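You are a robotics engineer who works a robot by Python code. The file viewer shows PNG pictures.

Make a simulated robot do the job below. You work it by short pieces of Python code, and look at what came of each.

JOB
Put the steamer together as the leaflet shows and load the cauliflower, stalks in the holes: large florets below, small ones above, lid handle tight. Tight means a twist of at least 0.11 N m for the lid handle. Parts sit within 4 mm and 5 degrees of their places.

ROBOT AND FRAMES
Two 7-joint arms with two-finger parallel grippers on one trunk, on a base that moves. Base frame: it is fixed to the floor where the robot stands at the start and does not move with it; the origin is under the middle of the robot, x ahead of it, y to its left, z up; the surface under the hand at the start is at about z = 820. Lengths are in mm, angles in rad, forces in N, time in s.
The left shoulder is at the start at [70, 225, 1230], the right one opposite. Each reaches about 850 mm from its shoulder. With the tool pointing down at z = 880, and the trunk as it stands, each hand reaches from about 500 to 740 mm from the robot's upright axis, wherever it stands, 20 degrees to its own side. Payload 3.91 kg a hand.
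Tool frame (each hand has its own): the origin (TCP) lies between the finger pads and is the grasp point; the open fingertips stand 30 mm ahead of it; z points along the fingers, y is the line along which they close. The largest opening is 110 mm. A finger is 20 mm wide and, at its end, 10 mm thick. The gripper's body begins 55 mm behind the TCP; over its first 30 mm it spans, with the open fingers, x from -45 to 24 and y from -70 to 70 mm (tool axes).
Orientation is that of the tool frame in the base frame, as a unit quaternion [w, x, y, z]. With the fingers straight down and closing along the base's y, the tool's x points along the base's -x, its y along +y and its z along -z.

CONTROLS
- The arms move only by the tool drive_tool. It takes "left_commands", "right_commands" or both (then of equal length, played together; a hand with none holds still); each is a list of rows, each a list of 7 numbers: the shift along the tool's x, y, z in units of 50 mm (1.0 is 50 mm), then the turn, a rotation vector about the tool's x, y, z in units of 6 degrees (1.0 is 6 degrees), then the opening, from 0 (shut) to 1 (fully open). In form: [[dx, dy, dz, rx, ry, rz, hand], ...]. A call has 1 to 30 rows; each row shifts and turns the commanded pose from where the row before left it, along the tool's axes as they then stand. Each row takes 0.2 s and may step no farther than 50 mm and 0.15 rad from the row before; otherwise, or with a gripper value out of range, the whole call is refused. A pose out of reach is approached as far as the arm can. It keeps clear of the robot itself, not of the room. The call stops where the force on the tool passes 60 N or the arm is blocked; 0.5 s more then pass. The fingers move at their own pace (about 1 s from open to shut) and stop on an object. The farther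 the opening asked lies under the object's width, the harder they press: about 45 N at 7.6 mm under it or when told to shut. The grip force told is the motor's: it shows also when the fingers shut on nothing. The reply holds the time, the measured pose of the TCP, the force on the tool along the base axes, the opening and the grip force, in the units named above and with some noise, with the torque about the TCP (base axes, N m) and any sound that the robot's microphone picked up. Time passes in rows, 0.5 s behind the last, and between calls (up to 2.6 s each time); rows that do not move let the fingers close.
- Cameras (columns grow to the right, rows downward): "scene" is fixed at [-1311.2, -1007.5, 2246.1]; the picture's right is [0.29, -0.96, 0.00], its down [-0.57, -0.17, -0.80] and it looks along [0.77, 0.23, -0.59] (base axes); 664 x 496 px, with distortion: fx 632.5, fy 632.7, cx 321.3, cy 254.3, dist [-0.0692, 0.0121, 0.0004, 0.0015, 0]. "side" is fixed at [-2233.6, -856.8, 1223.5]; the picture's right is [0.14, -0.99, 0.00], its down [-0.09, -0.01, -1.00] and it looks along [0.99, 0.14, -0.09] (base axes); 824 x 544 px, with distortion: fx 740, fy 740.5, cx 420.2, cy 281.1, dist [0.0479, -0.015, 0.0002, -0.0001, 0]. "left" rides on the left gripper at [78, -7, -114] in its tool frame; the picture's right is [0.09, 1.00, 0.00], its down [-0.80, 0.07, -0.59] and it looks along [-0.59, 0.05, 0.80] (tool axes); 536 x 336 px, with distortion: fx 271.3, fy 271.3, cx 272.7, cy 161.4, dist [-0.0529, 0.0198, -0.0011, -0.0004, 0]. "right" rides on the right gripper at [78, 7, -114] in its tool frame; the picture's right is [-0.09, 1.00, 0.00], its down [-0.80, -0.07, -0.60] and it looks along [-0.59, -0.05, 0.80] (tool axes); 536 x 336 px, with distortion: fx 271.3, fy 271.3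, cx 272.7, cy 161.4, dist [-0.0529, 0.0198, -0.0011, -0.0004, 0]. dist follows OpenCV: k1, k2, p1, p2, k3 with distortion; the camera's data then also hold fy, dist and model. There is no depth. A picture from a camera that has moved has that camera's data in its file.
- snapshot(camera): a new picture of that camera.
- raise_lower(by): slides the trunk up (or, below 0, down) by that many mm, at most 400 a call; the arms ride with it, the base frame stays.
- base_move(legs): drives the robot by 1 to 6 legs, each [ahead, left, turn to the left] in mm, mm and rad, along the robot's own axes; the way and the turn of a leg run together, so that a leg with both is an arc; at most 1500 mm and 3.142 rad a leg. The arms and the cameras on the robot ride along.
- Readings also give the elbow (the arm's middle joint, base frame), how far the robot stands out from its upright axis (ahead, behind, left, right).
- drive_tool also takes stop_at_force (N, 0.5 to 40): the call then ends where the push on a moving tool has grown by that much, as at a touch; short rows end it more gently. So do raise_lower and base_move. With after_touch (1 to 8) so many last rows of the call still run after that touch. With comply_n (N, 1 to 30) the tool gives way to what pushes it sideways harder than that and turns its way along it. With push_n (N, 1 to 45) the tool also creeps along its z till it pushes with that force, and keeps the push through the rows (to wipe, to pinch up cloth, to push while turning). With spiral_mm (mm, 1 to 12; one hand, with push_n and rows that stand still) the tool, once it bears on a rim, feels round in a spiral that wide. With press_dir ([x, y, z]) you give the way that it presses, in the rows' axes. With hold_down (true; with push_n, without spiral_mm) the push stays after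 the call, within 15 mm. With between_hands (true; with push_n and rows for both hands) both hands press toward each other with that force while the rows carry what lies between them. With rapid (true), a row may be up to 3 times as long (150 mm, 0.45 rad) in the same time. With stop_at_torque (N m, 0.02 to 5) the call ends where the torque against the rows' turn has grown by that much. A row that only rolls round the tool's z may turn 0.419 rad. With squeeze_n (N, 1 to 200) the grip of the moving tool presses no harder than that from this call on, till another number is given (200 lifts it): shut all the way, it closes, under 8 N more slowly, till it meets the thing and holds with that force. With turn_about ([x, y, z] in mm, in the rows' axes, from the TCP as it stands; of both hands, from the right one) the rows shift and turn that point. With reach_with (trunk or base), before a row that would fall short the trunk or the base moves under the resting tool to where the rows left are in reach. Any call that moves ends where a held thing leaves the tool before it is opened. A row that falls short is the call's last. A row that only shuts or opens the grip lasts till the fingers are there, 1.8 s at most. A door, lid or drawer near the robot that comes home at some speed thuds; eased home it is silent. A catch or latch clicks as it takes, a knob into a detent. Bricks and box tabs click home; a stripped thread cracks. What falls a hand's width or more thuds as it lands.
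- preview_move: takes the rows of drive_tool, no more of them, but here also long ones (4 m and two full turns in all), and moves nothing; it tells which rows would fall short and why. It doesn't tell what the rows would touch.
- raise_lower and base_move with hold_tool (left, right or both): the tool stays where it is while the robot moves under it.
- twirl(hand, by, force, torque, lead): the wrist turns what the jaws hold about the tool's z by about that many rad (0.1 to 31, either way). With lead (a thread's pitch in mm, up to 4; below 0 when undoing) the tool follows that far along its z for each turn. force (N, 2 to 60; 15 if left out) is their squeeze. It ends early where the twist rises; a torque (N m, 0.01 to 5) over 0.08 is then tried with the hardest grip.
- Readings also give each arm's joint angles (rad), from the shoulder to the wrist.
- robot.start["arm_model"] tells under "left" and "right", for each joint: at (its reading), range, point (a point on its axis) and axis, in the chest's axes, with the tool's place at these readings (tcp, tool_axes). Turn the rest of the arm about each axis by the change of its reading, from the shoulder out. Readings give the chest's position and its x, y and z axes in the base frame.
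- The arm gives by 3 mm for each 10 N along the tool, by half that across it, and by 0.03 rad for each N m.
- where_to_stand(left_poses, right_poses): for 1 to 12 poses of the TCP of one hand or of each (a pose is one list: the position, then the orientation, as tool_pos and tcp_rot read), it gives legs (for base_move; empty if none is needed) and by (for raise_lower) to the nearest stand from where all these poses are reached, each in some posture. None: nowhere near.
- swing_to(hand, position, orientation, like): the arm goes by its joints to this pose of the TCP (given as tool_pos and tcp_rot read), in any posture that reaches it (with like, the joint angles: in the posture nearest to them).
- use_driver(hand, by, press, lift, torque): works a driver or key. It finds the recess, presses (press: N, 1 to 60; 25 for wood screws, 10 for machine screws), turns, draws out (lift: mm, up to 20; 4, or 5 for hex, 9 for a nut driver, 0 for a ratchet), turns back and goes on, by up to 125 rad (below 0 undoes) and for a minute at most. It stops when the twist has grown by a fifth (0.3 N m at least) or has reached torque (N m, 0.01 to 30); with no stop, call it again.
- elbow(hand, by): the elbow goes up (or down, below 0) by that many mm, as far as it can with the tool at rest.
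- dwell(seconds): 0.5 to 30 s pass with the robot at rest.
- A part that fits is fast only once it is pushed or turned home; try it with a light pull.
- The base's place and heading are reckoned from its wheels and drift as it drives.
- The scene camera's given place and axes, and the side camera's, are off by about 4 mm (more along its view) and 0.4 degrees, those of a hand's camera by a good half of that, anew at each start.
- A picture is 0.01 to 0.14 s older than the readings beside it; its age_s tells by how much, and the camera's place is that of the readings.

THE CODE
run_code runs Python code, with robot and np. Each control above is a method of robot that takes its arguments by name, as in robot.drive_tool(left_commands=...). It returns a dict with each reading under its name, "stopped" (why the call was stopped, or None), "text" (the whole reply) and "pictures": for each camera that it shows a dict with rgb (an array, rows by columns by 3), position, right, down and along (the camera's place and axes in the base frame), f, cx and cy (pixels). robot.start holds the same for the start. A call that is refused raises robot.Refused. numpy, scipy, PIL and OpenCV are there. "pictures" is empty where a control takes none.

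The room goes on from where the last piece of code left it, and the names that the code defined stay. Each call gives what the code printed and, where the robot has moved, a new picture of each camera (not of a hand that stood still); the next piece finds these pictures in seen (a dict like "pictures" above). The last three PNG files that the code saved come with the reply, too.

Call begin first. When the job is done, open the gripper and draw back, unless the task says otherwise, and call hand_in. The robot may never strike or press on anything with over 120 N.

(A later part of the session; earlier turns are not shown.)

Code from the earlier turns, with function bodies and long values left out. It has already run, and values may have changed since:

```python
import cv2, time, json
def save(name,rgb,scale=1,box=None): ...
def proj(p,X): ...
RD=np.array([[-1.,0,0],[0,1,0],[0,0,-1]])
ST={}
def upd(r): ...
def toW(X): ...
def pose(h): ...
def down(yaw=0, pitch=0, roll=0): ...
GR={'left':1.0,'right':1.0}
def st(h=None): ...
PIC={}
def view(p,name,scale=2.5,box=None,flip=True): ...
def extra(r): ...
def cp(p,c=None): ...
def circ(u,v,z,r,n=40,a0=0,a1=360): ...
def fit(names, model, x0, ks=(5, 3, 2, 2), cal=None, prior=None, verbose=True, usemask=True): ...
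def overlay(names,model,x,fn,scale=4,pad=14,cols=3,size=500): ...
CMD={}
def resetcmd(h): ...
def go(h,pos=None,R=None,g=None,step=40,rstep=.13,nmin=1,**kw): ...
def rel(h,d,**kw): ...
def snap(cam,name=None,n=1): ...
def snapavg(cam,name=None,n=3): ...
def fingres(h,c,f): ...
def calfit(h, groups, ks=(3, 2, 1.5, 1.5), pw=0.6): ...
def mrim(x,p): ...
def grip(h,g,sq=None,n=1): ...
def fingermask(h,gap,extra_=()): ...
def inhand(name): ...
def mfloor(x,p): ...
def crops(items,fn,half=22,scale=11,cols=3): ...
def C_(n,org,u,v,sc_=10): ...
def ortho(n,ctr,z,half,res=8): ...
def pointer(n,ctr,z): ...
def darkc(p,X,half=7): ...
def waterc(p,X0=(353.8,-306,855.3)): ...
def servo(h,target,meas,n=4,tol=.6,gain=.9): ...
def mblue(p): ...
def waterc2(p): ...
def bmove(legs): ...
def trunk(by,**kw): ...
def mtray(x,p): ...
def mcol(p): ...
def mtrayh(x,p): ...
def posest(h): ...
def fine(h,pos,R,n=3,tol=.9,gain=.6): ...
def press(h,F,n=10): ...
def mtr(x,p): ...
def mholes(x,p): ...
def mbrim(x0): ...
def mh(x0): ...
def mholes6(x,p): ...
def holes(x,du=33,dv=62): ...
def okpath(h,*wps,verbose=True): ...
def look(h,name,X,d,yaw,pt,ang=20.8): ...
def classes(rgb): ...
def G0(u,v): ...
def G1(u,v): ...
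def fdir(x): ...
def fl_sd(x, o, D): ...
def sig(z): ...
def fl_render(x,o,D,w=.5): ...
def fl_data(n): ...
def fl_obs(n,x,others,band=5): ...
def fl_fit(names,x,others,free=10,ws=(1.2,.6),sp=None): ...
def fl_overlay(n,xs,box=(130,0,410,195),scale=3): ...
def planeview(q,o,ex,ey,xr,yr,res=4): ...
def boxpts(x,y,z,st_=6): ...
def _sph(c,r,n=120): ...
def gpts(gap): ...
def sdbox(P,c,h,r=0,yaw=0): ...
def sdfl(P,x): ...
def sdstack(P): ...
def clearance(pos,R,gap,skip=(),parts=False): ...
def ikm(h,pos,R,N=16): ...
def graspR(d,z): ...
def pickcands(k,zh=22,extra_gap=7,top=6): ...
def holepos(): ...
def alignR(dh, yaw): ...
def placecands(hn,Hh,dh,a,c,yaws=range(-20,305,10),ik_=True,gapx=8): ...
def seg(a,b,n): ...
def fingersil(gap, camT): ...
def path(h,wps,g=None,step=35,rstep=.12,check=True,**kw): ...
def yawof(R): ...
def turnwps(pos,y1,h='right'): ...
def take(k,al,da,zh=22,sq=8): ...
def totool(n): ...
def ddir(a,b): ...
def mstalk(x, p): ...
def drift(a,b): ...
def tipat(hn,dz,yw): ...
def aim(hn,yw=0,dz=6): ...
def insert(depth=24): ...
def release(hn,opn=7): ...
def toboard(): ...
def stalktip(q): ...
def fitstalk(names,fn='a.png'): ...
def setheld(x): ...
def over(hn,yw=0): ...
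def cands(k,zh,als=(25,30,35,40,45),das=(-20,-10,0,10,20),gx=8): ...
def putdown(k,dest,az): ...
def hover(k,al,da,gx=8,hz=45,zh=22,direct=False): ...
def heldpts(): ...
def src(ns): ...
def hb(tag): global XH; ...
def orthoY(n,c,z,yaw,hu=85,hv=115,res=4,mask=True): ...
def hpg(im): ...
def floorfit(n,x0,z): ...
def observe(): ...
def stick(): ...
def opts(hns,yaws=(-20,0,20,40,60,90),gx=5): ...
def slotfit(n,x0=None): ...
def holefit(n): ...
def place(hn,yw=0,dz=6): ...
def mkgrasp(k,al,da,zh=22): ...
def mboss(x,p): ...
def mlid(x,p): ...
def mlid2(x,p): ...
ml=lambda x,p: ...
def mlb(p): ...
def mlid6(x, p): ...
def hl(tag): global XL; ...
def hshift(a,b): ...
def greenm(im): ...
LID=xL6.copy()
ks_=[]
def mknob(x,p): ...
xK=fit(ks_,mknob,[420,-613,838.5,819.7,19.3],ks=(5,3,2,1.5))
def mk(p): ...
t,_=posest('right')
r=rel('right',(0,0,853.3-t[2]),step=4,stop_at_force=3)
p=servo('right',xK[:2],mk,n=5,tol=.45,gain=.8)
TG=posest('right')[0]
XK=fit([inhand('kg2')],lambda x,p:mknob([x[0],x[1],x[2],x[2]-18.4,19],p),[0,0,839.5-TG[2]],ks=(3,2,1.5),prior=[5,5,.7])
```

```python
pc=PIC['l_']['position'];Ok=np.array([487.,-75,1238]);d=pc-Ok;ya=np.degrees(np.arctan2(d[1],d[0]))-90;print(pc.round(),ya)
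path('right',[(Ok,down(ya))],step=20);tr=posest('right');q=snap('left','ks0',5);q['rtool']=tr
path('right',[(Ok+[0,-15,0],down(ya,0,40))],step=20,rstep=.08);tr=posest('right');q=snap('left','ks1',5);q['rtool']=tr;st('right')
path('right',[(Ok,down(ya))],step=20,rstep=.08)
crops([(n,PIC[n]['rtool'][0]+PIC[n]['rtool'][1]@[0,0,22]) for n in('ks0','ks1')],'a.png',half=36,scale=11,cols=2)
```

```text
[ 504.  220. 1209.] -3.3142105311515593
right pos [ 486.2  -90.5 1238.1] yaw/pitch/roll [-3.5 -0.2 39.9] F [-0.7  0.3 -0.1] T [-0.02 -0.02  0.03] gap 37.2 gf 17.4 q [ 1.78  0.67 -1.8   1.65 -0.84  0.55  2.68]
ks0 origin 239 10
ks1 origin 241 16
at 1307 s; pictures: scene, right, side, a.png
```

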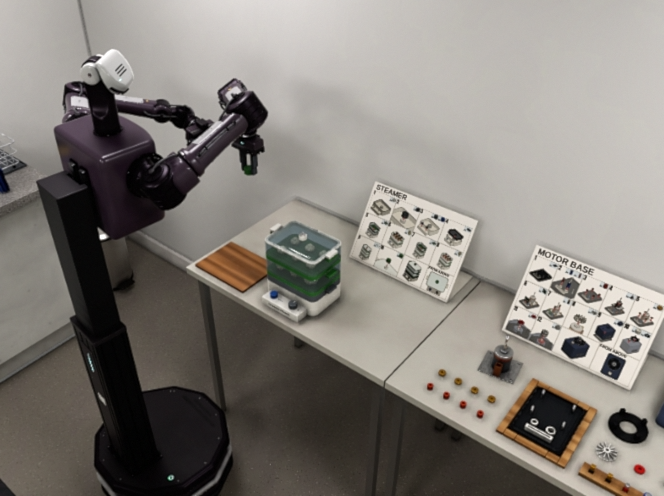

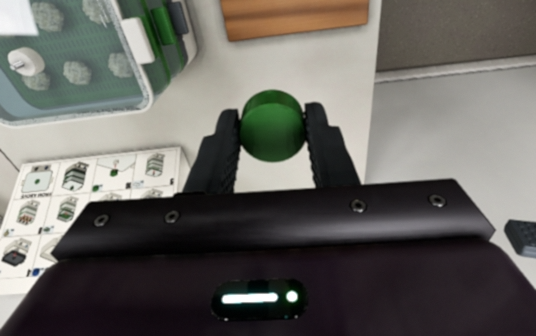

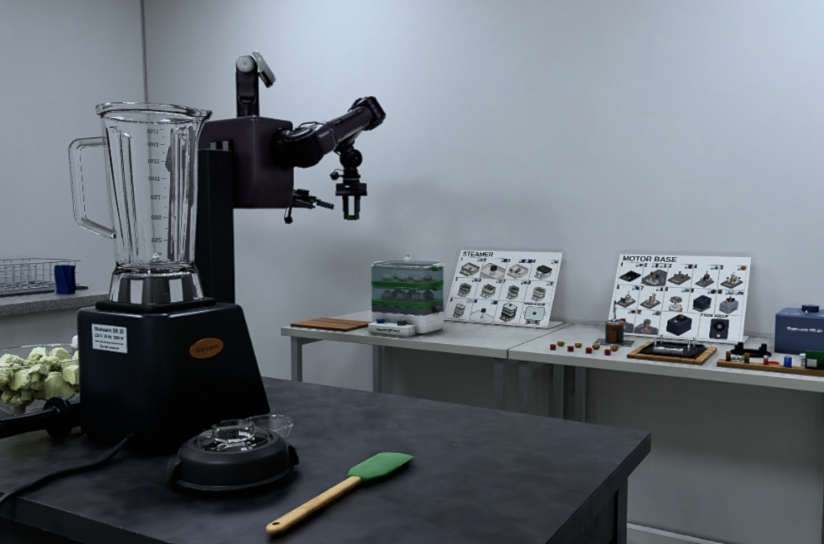

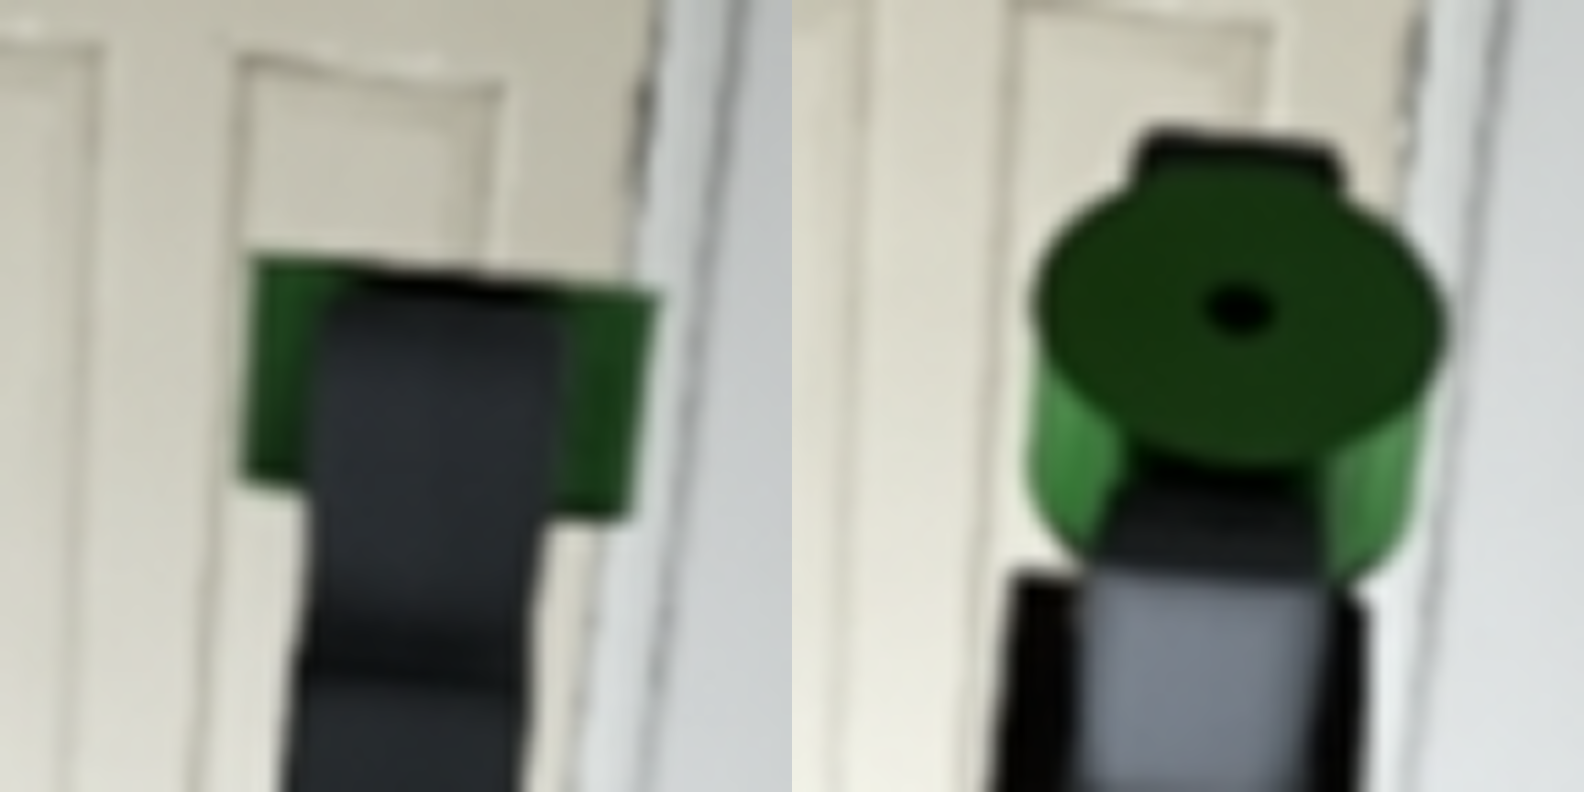

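```python
OFFK=np.array([.9,-.1,-33.3])
path('right',[((452.3,-330,1185),down(0))],step=22)
pL,RL=pose('left');tgt=np.array([453.,-120,1150]);RLt=down(-90,78)
print(okpath('left',((470,0,1200),RLt),(tgt,RLt)))
path('left',[((470,0,1200),RLt),(tgt,RLt)],step=25);st()
snap('left','sl0',3);snap('right','sr0',3)
view(PIC['sl0'],'a.png',2.5);view(PIC['sr0'],'b.png',2.5)
```

```text
True
left pos [ 451.9 -117.8 1151.8] yaw/pitch/roll [-91.6  78.1   1.7] F [-0.3 -0.4  0.1] T [-0.02  0.04  0.04] gap 110.0 gf 0.1 q [ 1.3   0.73 -1.91  1.73  0.14  0.36  1.17]
right pos [ 452.8 -333.5 1185.3] yaw/pitch/roll [ 0.3 -0.1 -0.2] F [-0.8 -0.8  0.2] T [-0.    0.01 -0.03] gap 37.2 gf 17.4 q [ 2.11  0.73 -2.26  1.65 -1.23  0.36  2.27]
at 1313 s; pictures: scene, right, left, side, a.png, b.png
```

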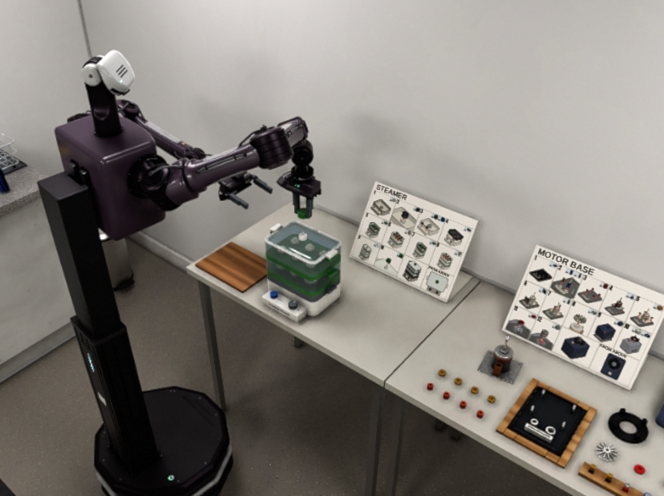

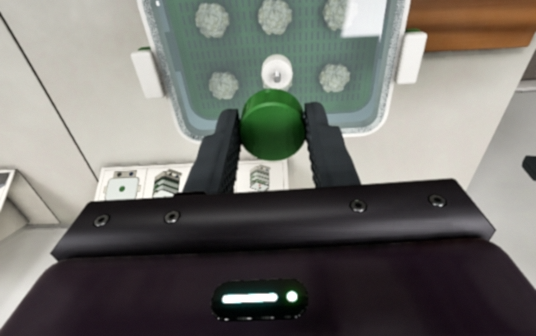

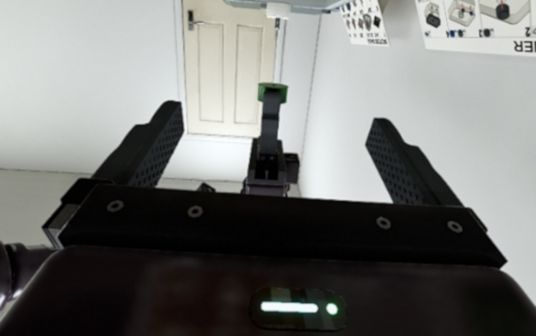

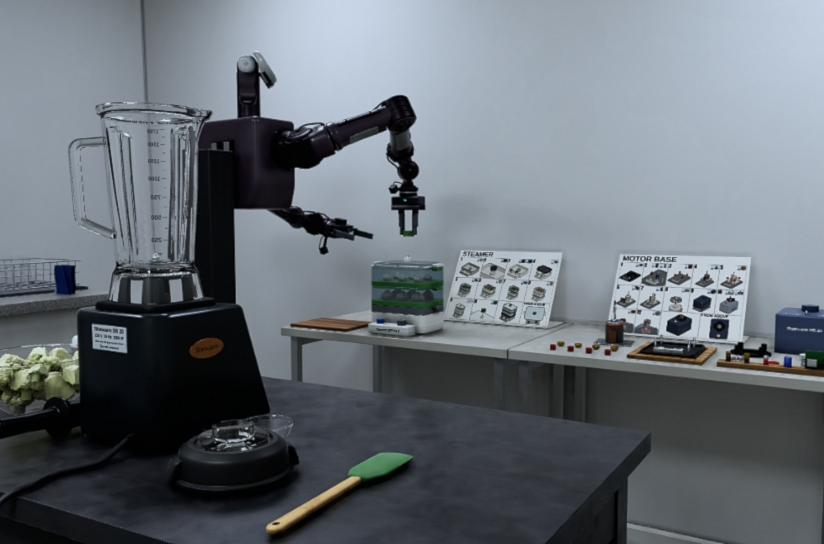

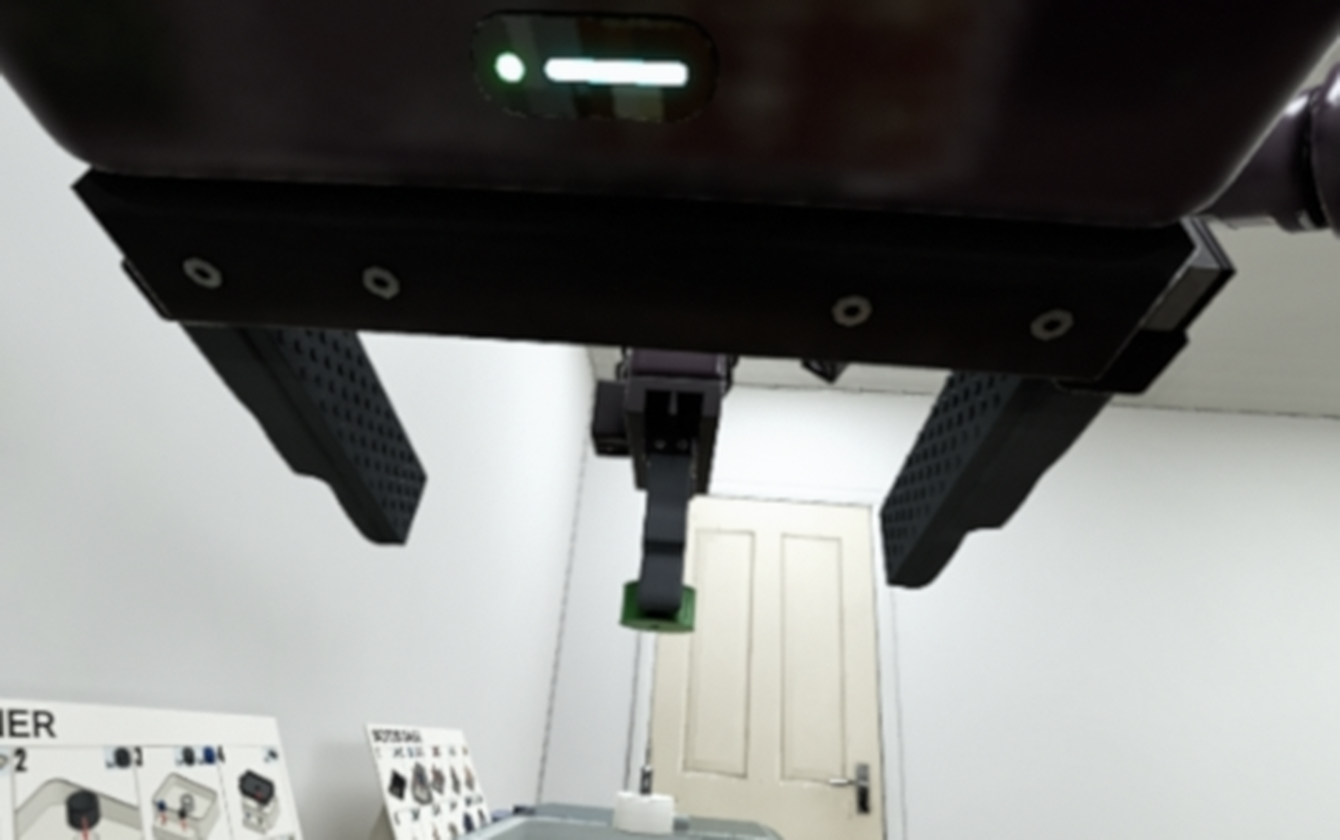

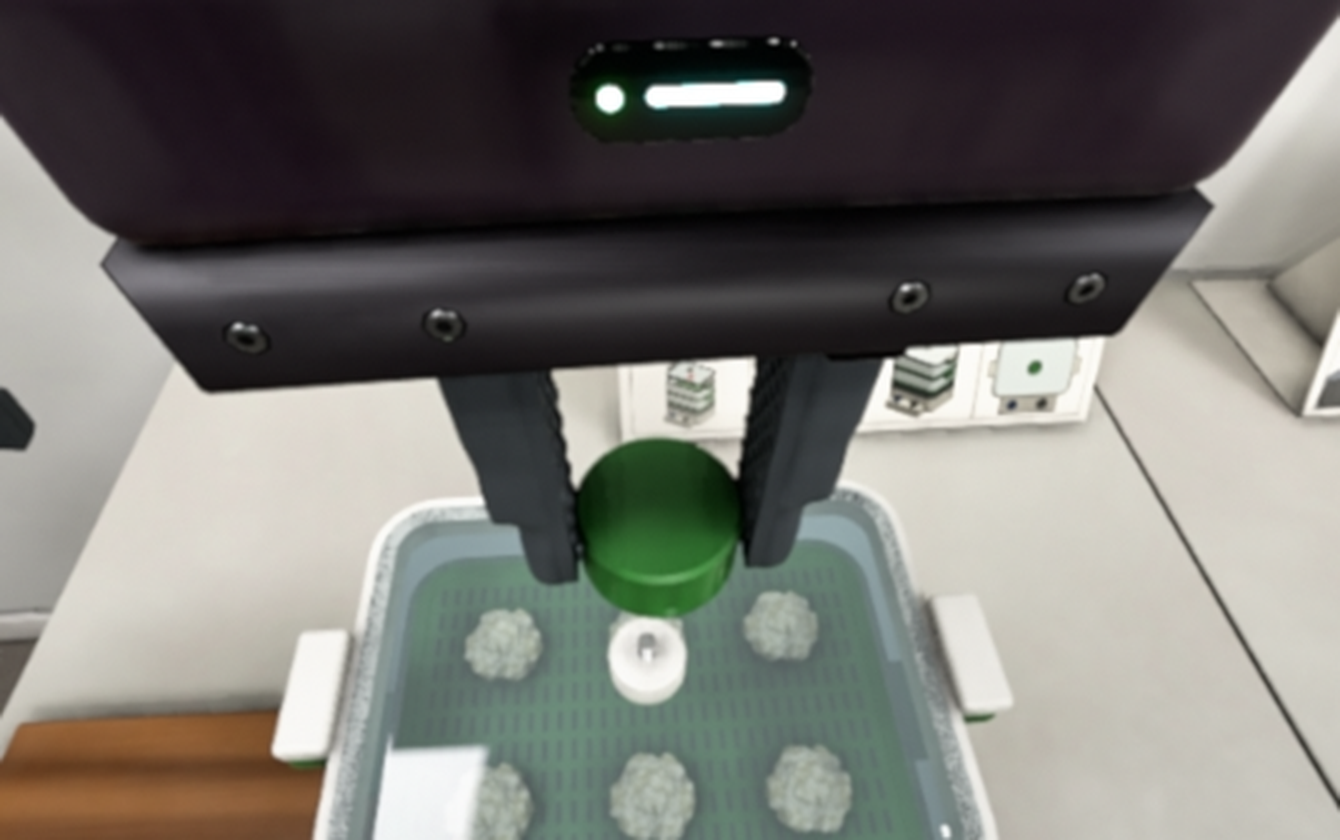

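```python
path('left',[((453,-115,1112),down(-90,68))],step=20);st('left')
def kmask(p):
    P=np.r_[circ(-.9,0,13,20.5,24)[0],circ(-.9,0,34,20.5,24)[0]];p['mask']=fingermask('right',p['gap'],[P])
def studpos(n):
    p=PIC[n];kmask(p)
    m=lambda x,p:mlid6([x[0],x[1],LID[2],LID[3],0,0],p)
    return fit([n],m,LID[:2],ks=(5,3,1.5),verbose=False)
def kalign(nit=4,tol=.5):
    for i in range(nit):
        p=snap('right','sr',3);s_=studpos('sr');t,Rt=p['tool'];k=t+Rt@RD.T@OFFK;e=s_-k[:2];print('stud',s_.round(1),'hole',k.round(1),'err',e.round(2))
        if np.linalg.norm(e)<tol or i==nit-1: break
        rel('right',(*(e*.8),0))
go('right',CMD['right'][0]+[0,2,-35],step=15);kalign(2)
t,_=posest('right');rel('right',(0,0,1087.4+6+33.3-t[2]),step=6,stop_at_force=3);kalign(5)
snap('left','sl1',5);st('right')
crops([('sl1',(453,-330,1088))],'a.png',half=32,scale=14,cols=1)
overlay(['sr'],lambda x,p:mlid6([x[0],x[1],LID[2],LID[3],0,0],p),studpos('sr'),'b.png',size=1200)
```

```text
left pos [ 452.1 -113.6 1112. ] yaw/pitch/roll [-90.  68.  -0.] F [-0.2 -0.1 -0.5] T [-0.04 -0.01  0.  ] gap 110.0 gf 0.1 q [ 1.35  0.68 -1.97  1.7   0.02  0.29  1.16]
stud [ 453.8 -330.3] hole [ 456.2 -328.8 1116.8] err [-2.49 -1.5 ]
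stud [ 453.6 -330.8] hole [ 454.7 -330.5 1117.4] err [-1.08 -0.28]
stud [ 452.4 -329.4] hole [ 453.7 -330.7 1093. ] err [-1.27  1.34]
stud [ 452.5 -329.6] hole [ 452.9 -329.3 1092.1] err [-0.48 -0.25]
stud [ 453.1 -329.8] hole [ 452.  -329.  1092.7] err [ 1.07 -0.85]
stud [ 452.7 -331.3] hole [ 452.2 -330.3 1091.9] err [ 0.55 -0.92]
stud [ 453.6 -331.2] hole [ 453.2 -331.5 1092.4] err [0.48 0.27]
right pos [ 452.1 -330.9 1125.5] yaw/pitch/roll [ 0.3 -0.1 -0.1] F [ 0.1  0.1 -0.2] T [-0.03  0.01 -0.01] gap 37.2 gf 17.2 q [ 1.92  0.75 -2.2   1.62 -1.18  0.23  2.26]
sl1 origin 236 65
at 1320 s; pictures: scene, right, left, side, a.png, b.png
```

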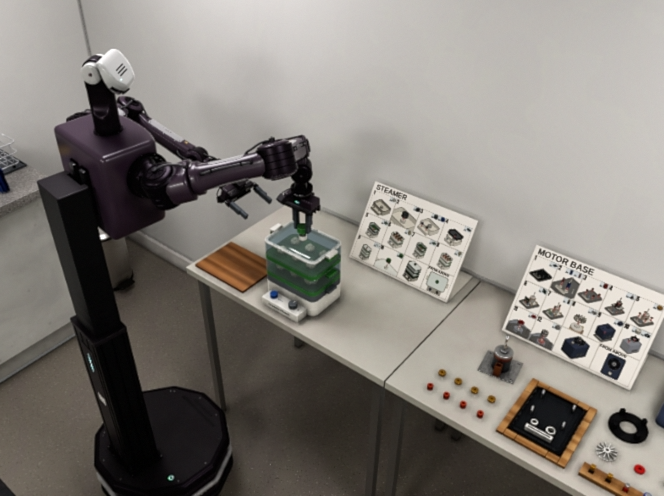

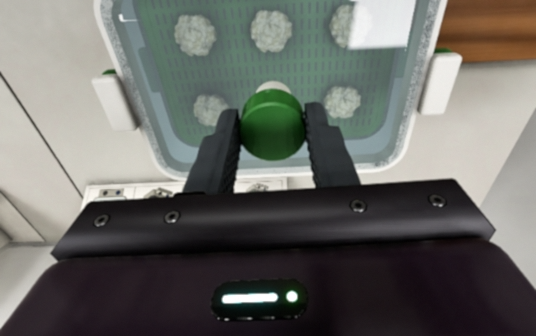

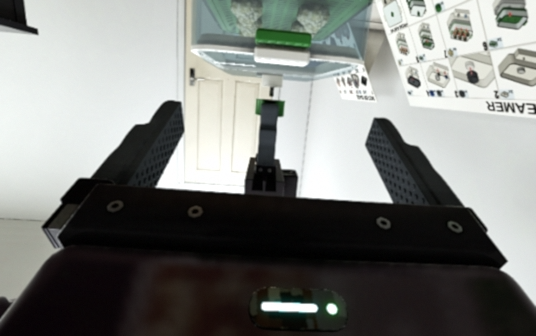

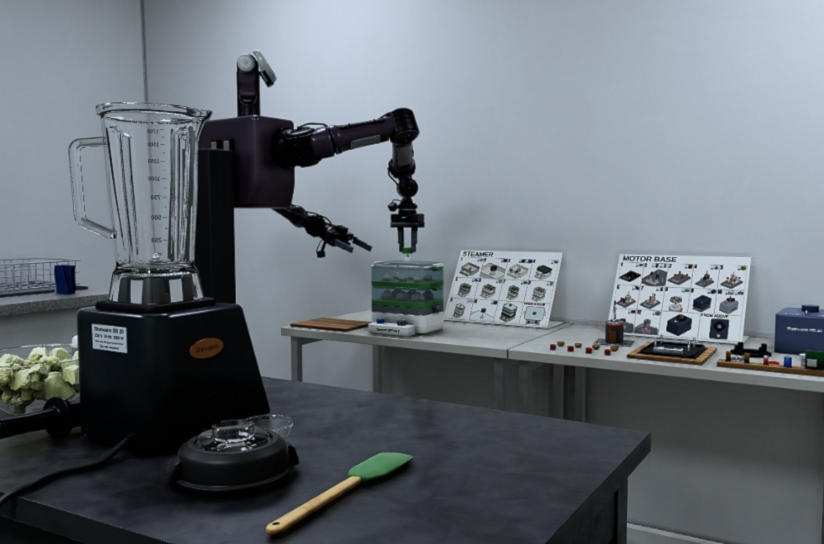

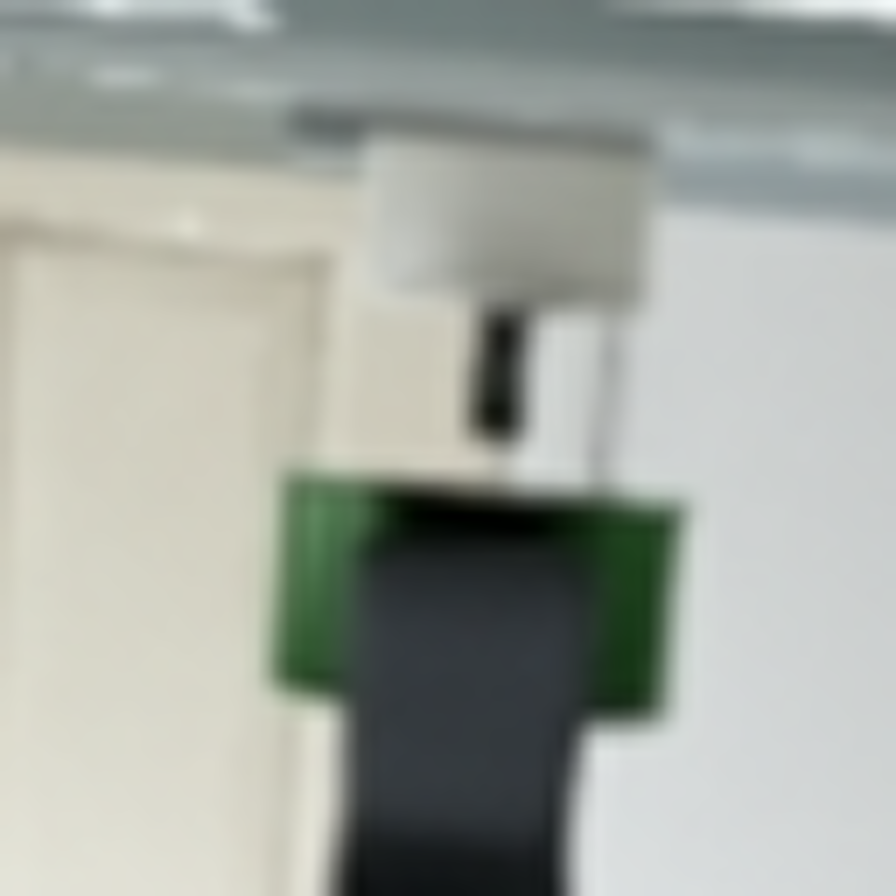

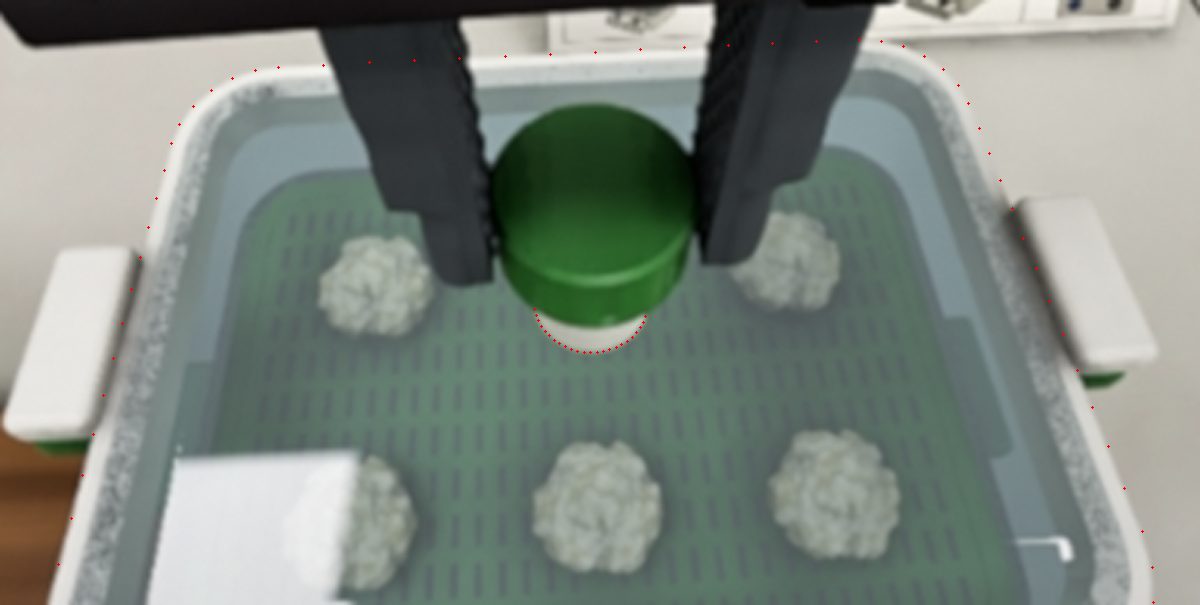

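```python
rel('right',(.6,.2,0))
snap('left','sl2',4)
r=rel('right',(0,0,-17),step=.8,stop_at_force=2.5);upd(robot.dwell(seconds=.6));st('right');print(r['text'][-300:])
snap('left','sl3',4);p=snap('right','sr',3);s_=studpos('sr');t,Rt=p['tool'];k=t+Rt@RD.T@OFFK;print('stud',s_.round(1),'hole',k.round(1))
crops([(n,(453,-330,1084)) for n in('sl2','sl3')],'a.png',half=30,scale=12,cols=2)
```

```text
>> stopped in row 18 (right hand): the force on the tool changed by as much as was asked; the commanded pose now lies on the row's line, as far along as the tool got
right pos [ 452.3 -330.  1115.2] yaw/pitch/roll [ 0.3 -0.1 -0.1] F [ 1.1  0.7 -0.6] T [ 0.05  0.02 -0.03] gap 37.2 gf 16.5 q [ 1.89  0.74 -2.2   1.61 -1.16  0.22  2.26]
, 497.0]
chest position: [-15.5, 10.4, 1424.6]
chest axes: [[0.8607, -0.5091, -0.0046], [0.5091, 0.8607, 0.0005], [0.0037, -0.0027, 1.0]]
stopped in row 18 (right hand): the force on the tool changed by as much as was asked; the commanded pose now lies on the row's line, as far along as the tool got
stud [ 453. -330.] hole [ 453.  -330.  1081.4]
sl2 origin 239 64
sl3 origin 239 64
at 1325 s; pictures: scene, right, side, a.png
```

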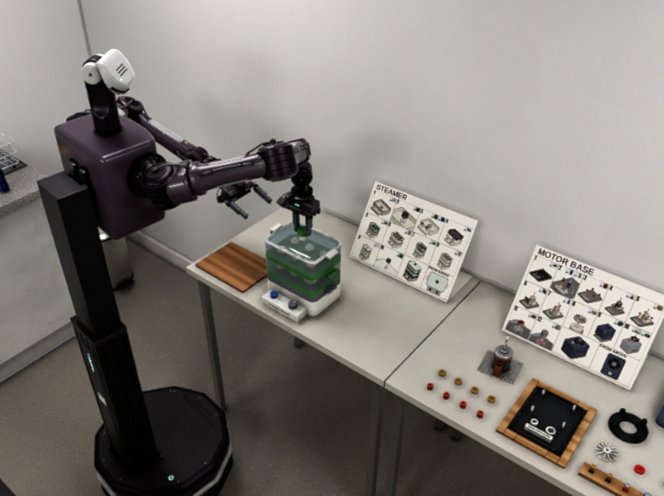

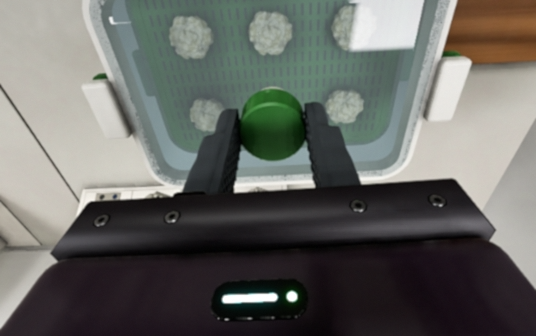

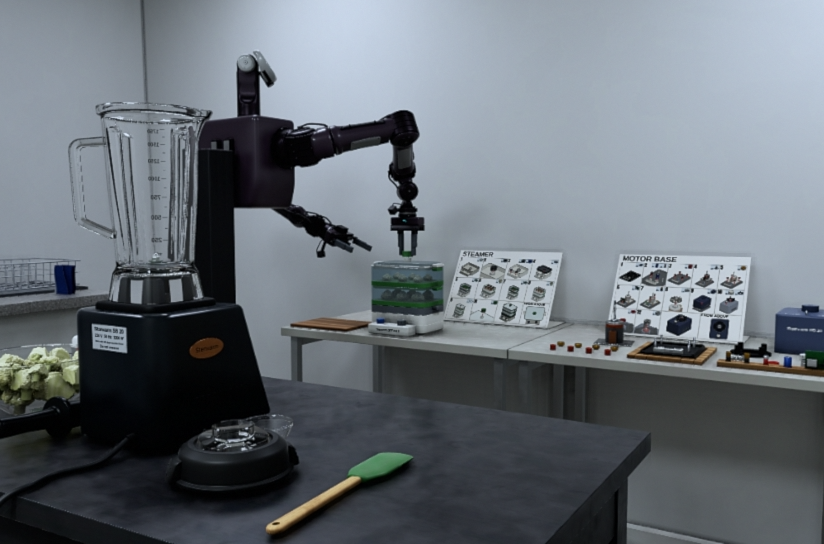

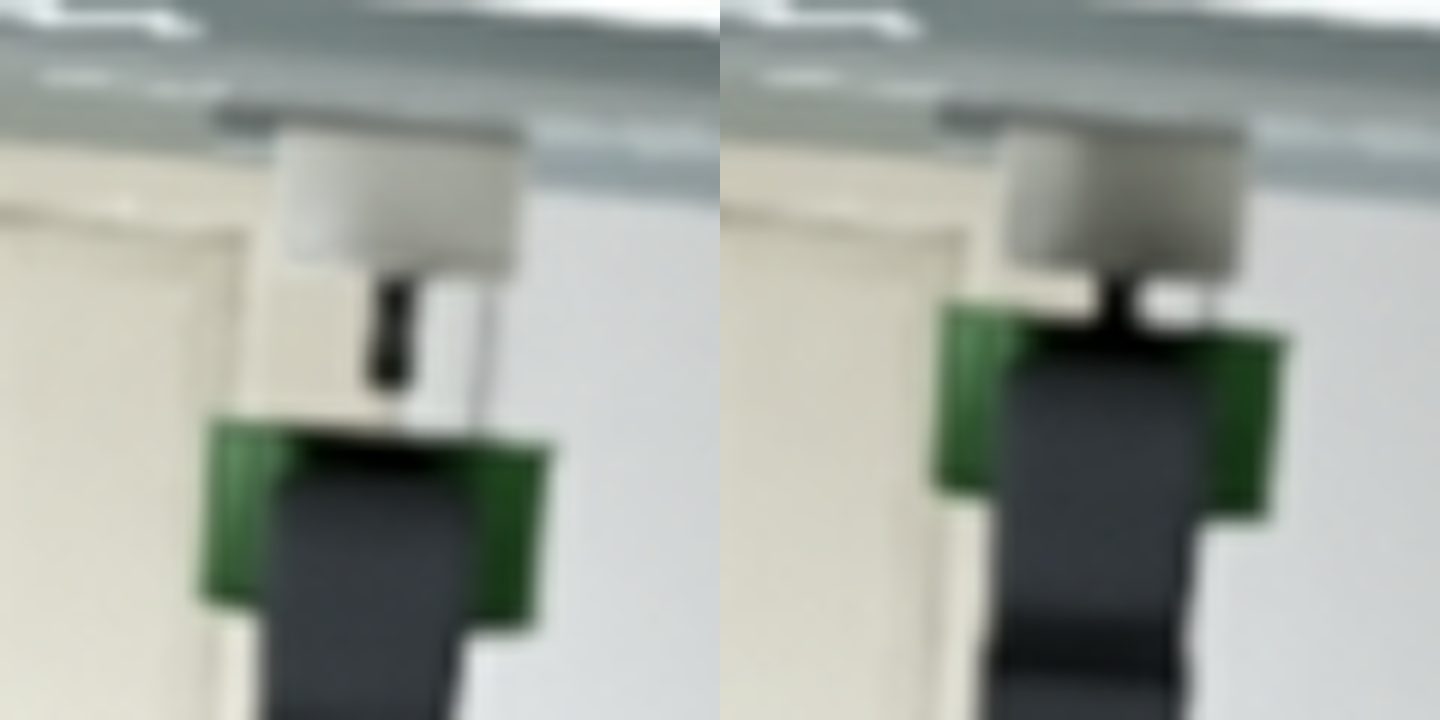

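```python
def tq(n=6):
    v=[];f=[]
    for i in range(n):
        upd(robot.dwell(seconds=.5));v.append(toW(ST['right_torque']));f.append(toW(ST['right_wrist_force']))
    return np.mean(v,0),np.std(v,0),np.mean(f,0)
T0,sT,F0=tq();print('bias',T0.round(3),sT.round(3),F0.round(2))
def roll(a,step=.1,**kw):
    n=int(np.ceil(abs(a)/step));rows=[[0,0,0,0,0,float(np.degrees(a/n)/6),float(GR['right'])]]*n
    y0=yawof(pose('right')[1]);r=None
    for i in range(0,n,30):
        r=upd(robot.drive_tool(right_commands=rows[i:i+30],**kw))
        x=extra(r)
        if x: print('  >>',x)
        if r['stopped']: break
    resetcmd('right');st('right');return r
r=roll(.6,step=.06,push_n=5,stop_at_torque=.09,turn_about=[-.9,0,0])
T1,sT,F1=tq(4);print(T1.round(3),F1.round(2))
snap('left','sl4',4);crops([(n,(453,-330,1084)) for n in('sl3','sl4')],'a.png',half=30,scale=12,cols=2)
```

```text
bias [ 0.049  0.02  -0.003] [0.026 0.016 0.009] [-0.07  0.13 -0.2 ]
right pos [ 452.3 -329.5 1115.1] yaw/pitch/roll [-34.1   0.1   0.1] F [-0.2  0.5  3.8] T [ 0.01  0.   -0.02] gap 37.2 gf 17.1 q [ 1.82  0.78 -2.08  1.59 -1.23  0.16  2.82]
[-0.026 -0.003  0.008] [-0.12 -0.29  4.5 ]
sl3 origin 239 64
sl4 origin 239 64
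at 1332 s; pictures: scene, right, side, a.png
```

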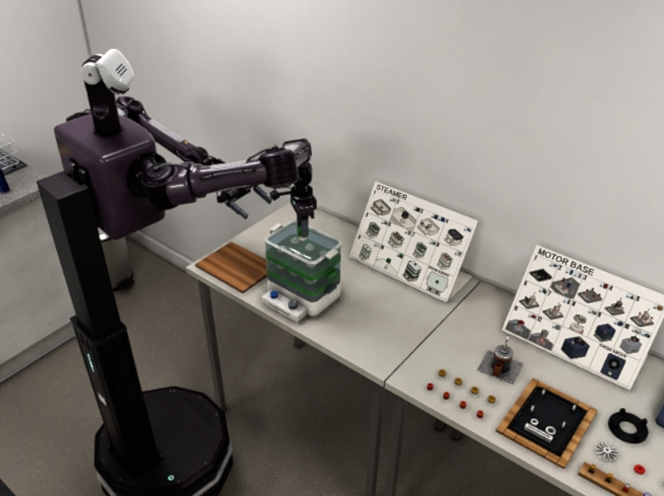

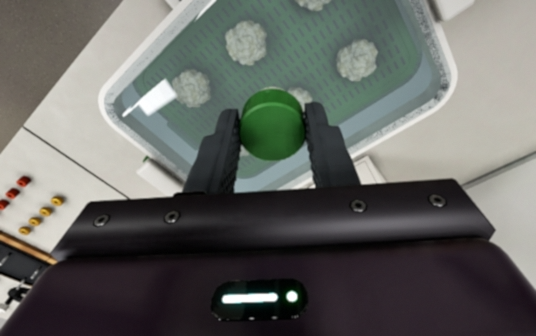

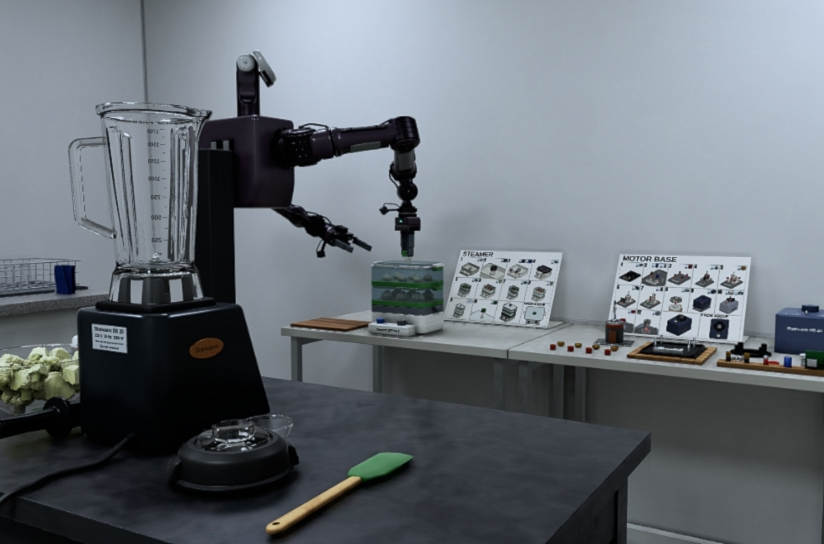

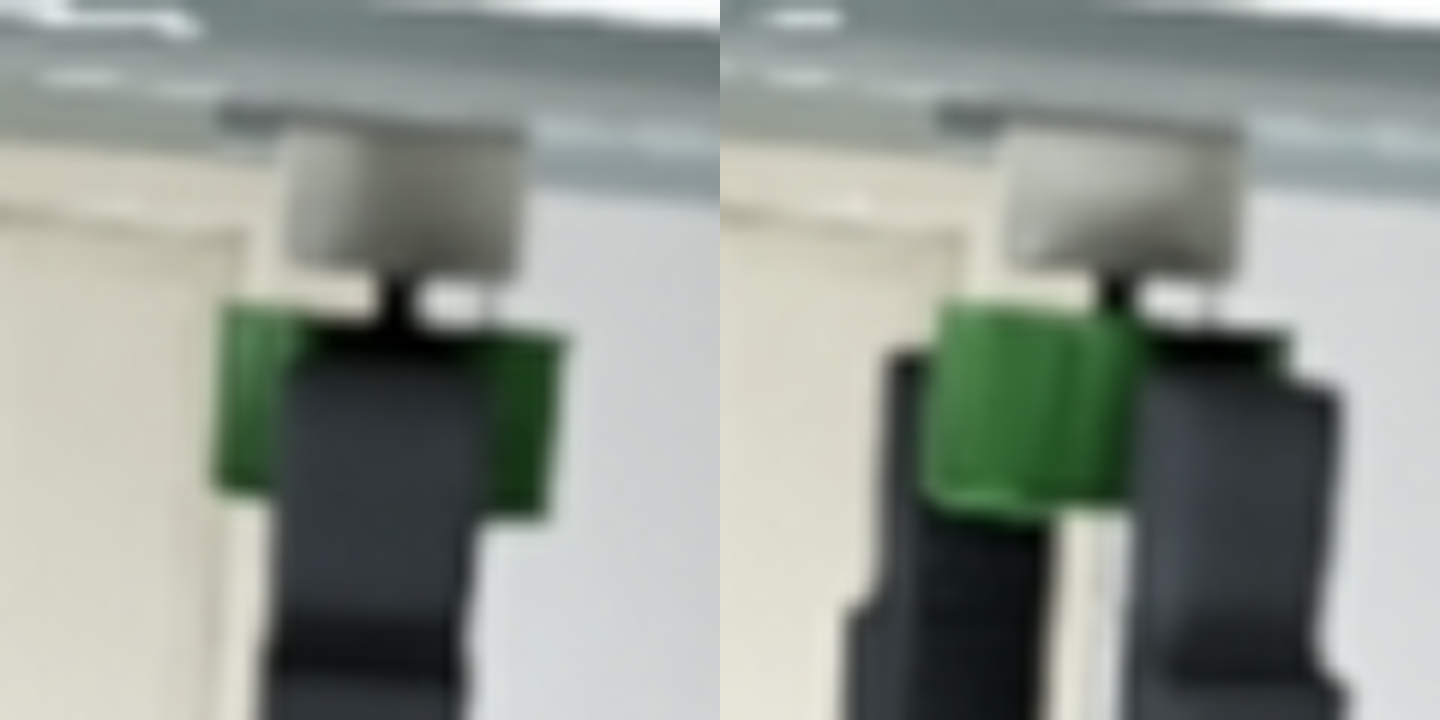

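```python
def kfind(n,z):
    p=PIC[n];p['mask']=fingermask('right',p['gap'])
    return fit([n],lambda x,p:[(P,T,{}) for P,T,o in mknob([x[0],x[1],z,z-18.4,19],p)],LID[:2],ks=(5,3,1.5),verbose=False)
def regrip(back,zt,sq=20):
    grip('right',52/110);upd(robot.dwell(seconds=.5));resetcmd('right')
    roll(-back,step=.22)
    yw=yawof(pose('right')[1]);t,_=posest('right');go('right',(LID[0]-.3,LID[1]+.2,zt),down(yw))
    for i in range(4):
        p=snap('right','kc',3);kmask(p);s_=studpos('kc');e=s_-p['tool'][0][:2];print('  stud',s_.round(1),'tool',p['tool'][0].round(1),'err',e.round(2))
        if np.linalg.norm(e)<.6 or i==3: break
        rel('right',(*(e*.7),0))
    grip('right',0,sq);upd(robot.dwell(seconds=.6));st('right')
regrip(3.74,1114)
snap('left','sl5',4)
r=roll(3.14,step=.1,push_n=4,stop_at_torque=.08)
T1,sT,F1=tq(3);print(T1.round(3),F1.round(2))
snap('left','sl6',4);crops([(n,(453,-330,1084)) for n in('sl5','sl6')],'a.png',half=30,scale=12,cols=2)
```

```text
right pos [ 452.9 -329.6 1112.1] yaw/pitch/roll [-179.9    0.2    0. ] F [-0.3 -0.5  0. ] T [ 0.   -0.01  0.  ] gap 52.0 gf 0.1 q [ 1.87  0.74 -2.18  1.6  -1.17  0.21 -0.89]
  stud [ 452.3 -329.6] tool [ 453.  -330.4 1114.4] err [-0.64  0.85]
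  stud [ 453.  -329.8] tool [ 453.  -330.5 1114.4] err [-0.02  0.7 ]
  stud [ 452.6 -329.5] tool [ 452.9 -329.6 1114.9] err [-0.33  0.01]
right pos [ 451.9 -328.8 1113.6] yaw/pitch/roll [-179.7   -0.3   -0.1] F [ 0.1 -0.5 -0.5] T [-0.03 -0.02 -0.01] gap 36.3 gf 16.3 q [ 1.88  0.75 -2.18  1.61 -1.16  0.2  -0.89]
right pos [ 452.8 -329.3 1115.2] yaw/pitch/roll [ 0.5 -0.   0. ] F [ 1.3 -2.4  3.3] T [-0.03  0.07  0.05] gap 35.8 gf 18.2 q [ 1.54  0.82 -1.68  1.53 -1.44 -0.02  2.13]
[-0.027  0.039  0.013] [ 1.15 -1.22  3.5 ]
sl5 origin 238 64
sl6 origin 239 64
at 1350 s; pictures: scene, right, side, a.png
```

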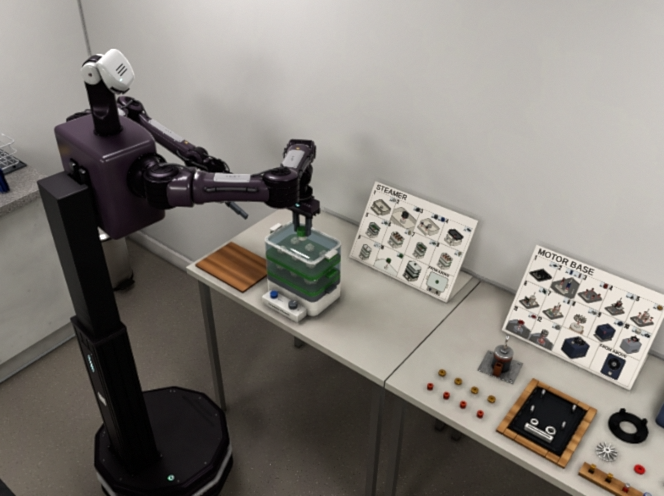

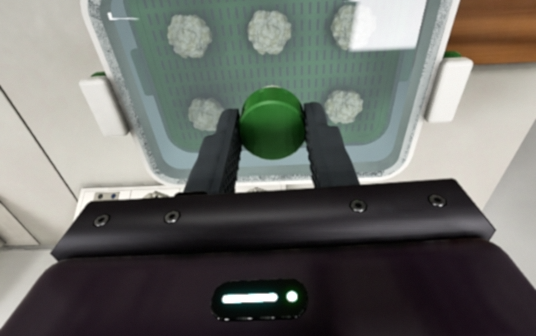

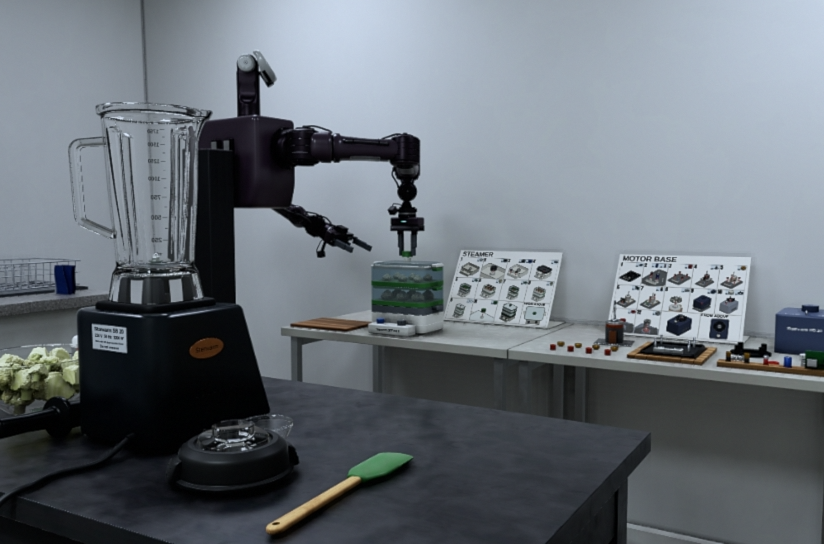

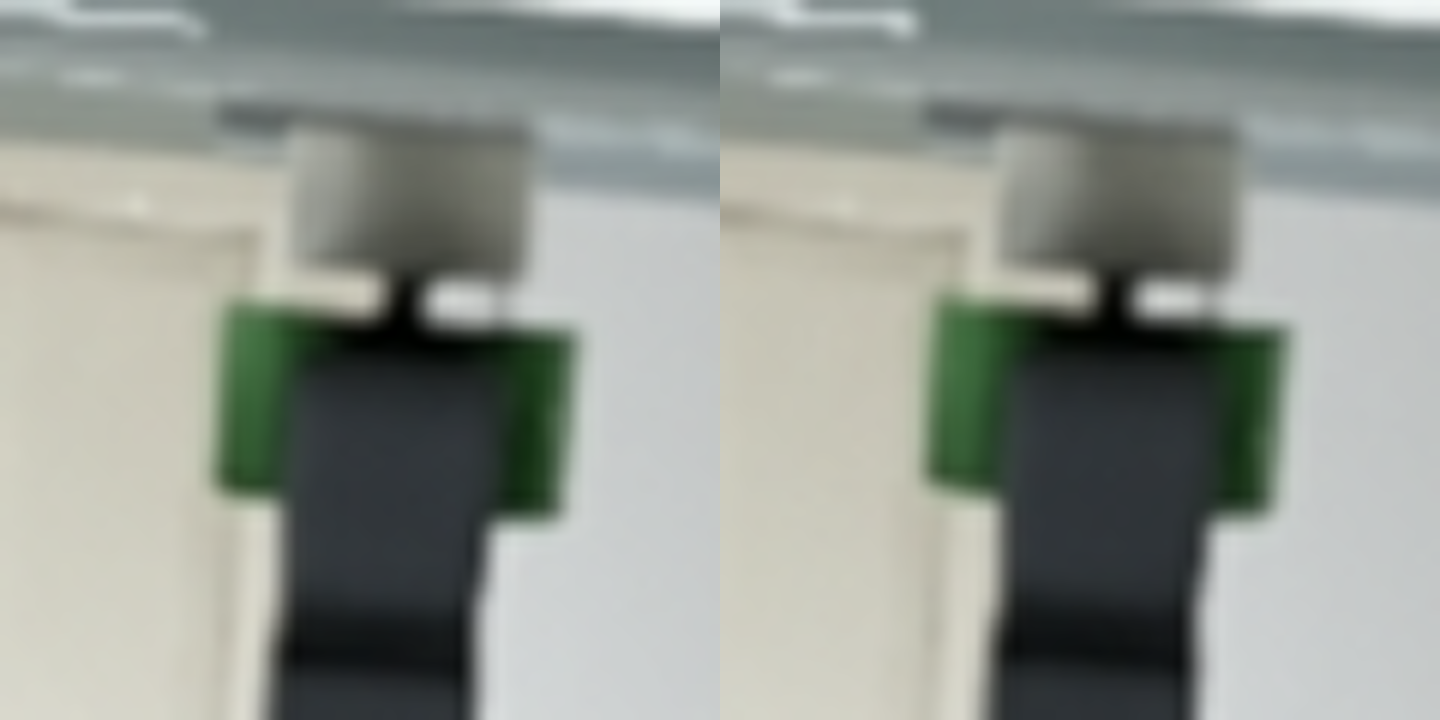

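```python
def gapmm(n):
    # side view: height of the handle's top edge above the boss, by an upright resampling of the left picture
    p=cp(PIC[n]);U,Z=np.meshgrid(np.arange(-32,32,.1),np.arange(1112,1055,-.1))
    A=proj(p,np.c_[453+U.ravel(),np.full(U.size,-330.),Z.ravel()]).reshape(*U.shape,2).astype(np.float32)
    return cv2.remap(p['rgb'],A[...,0],A[...,1],cv2.INTER_CUBIC)
def showgap(ns,fn='a.png'):
    ims=[gapmm(n) for n in ns]
    for im in ims:
        for z in range(1060,1112,5): cv2.line(im,(0,int((1112-z)*10)),(25 if z%10 else 50,int((1112-z)*10)),(255,0,0),1)
    save(fn,np.hstack(ims),min(1,1700/(640*len(ims))))
regrip(1.57,1113.5,sq=15)
r=upd(robot.twirl(hand='right',by=6.3,force=12,lead=1.0));print(extra(r));resetcmd('right');st('right');GR['right']=ST['right_finger_gap']/110
print(toW(ST['right_elbow']).round())
snap('left','sl7',4);showgap(['sl3','sl6','sl7'])
```

```text
right pos [ 451.9 -328.8 1110.7] yaw/pitch/roll [90.5 -0.2 -0.3] F [-0.7  0.   0.3] T [0.03 0.01 0.02] gap 52.1 gf 0.2 q [ 1.84  0.76 -2.13  1.6  -1.19  0.18  0.66]
  stud [ 453.4 -295.4] tool [ 454.3 -331.7 1113.1] err [-0.88 36.25]
  stud [ 452.  -329.6] tool [ 453.  -305.1 1113.5] err [ -0.97 -24.48]
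  stud [ 452.3 -332.6] tool [ 452.5 -324.  1114.2] err [-0.26 -8.64]
  stud [ 452.1 -341.9] tool [ 451.8 -328.4 1114.1] err [  0.26 -13.51]
right pos [ 452.2 -328.2 1113.9] yaw/pitch/roll [90.4  0.1  0.3] F [-0.4  0.  -1.1] T [-0.02 -0.04  0.04] gap 36.2 gf 12.3 q [ 1.83  0.77 -2.11  1.6  -1.21  0.18  0.66]
fingers rolled: 6.301 | strokes: 7
right pos [ 450.6 -328.9 1113.1] yaw/pitch/roll [32.4 -0.1  0.1] F [-0.5 -0.2 -0.5] T [ 0.01  0.   -0.02] gap 55.2 gf 0.1 q [ 1.53  0.83 -1.64  1.54 -1.47 -0.02  1.57]
[ 197. -465. 1412.]
at 1405 s; pictures: scene, right, side, a.png
```

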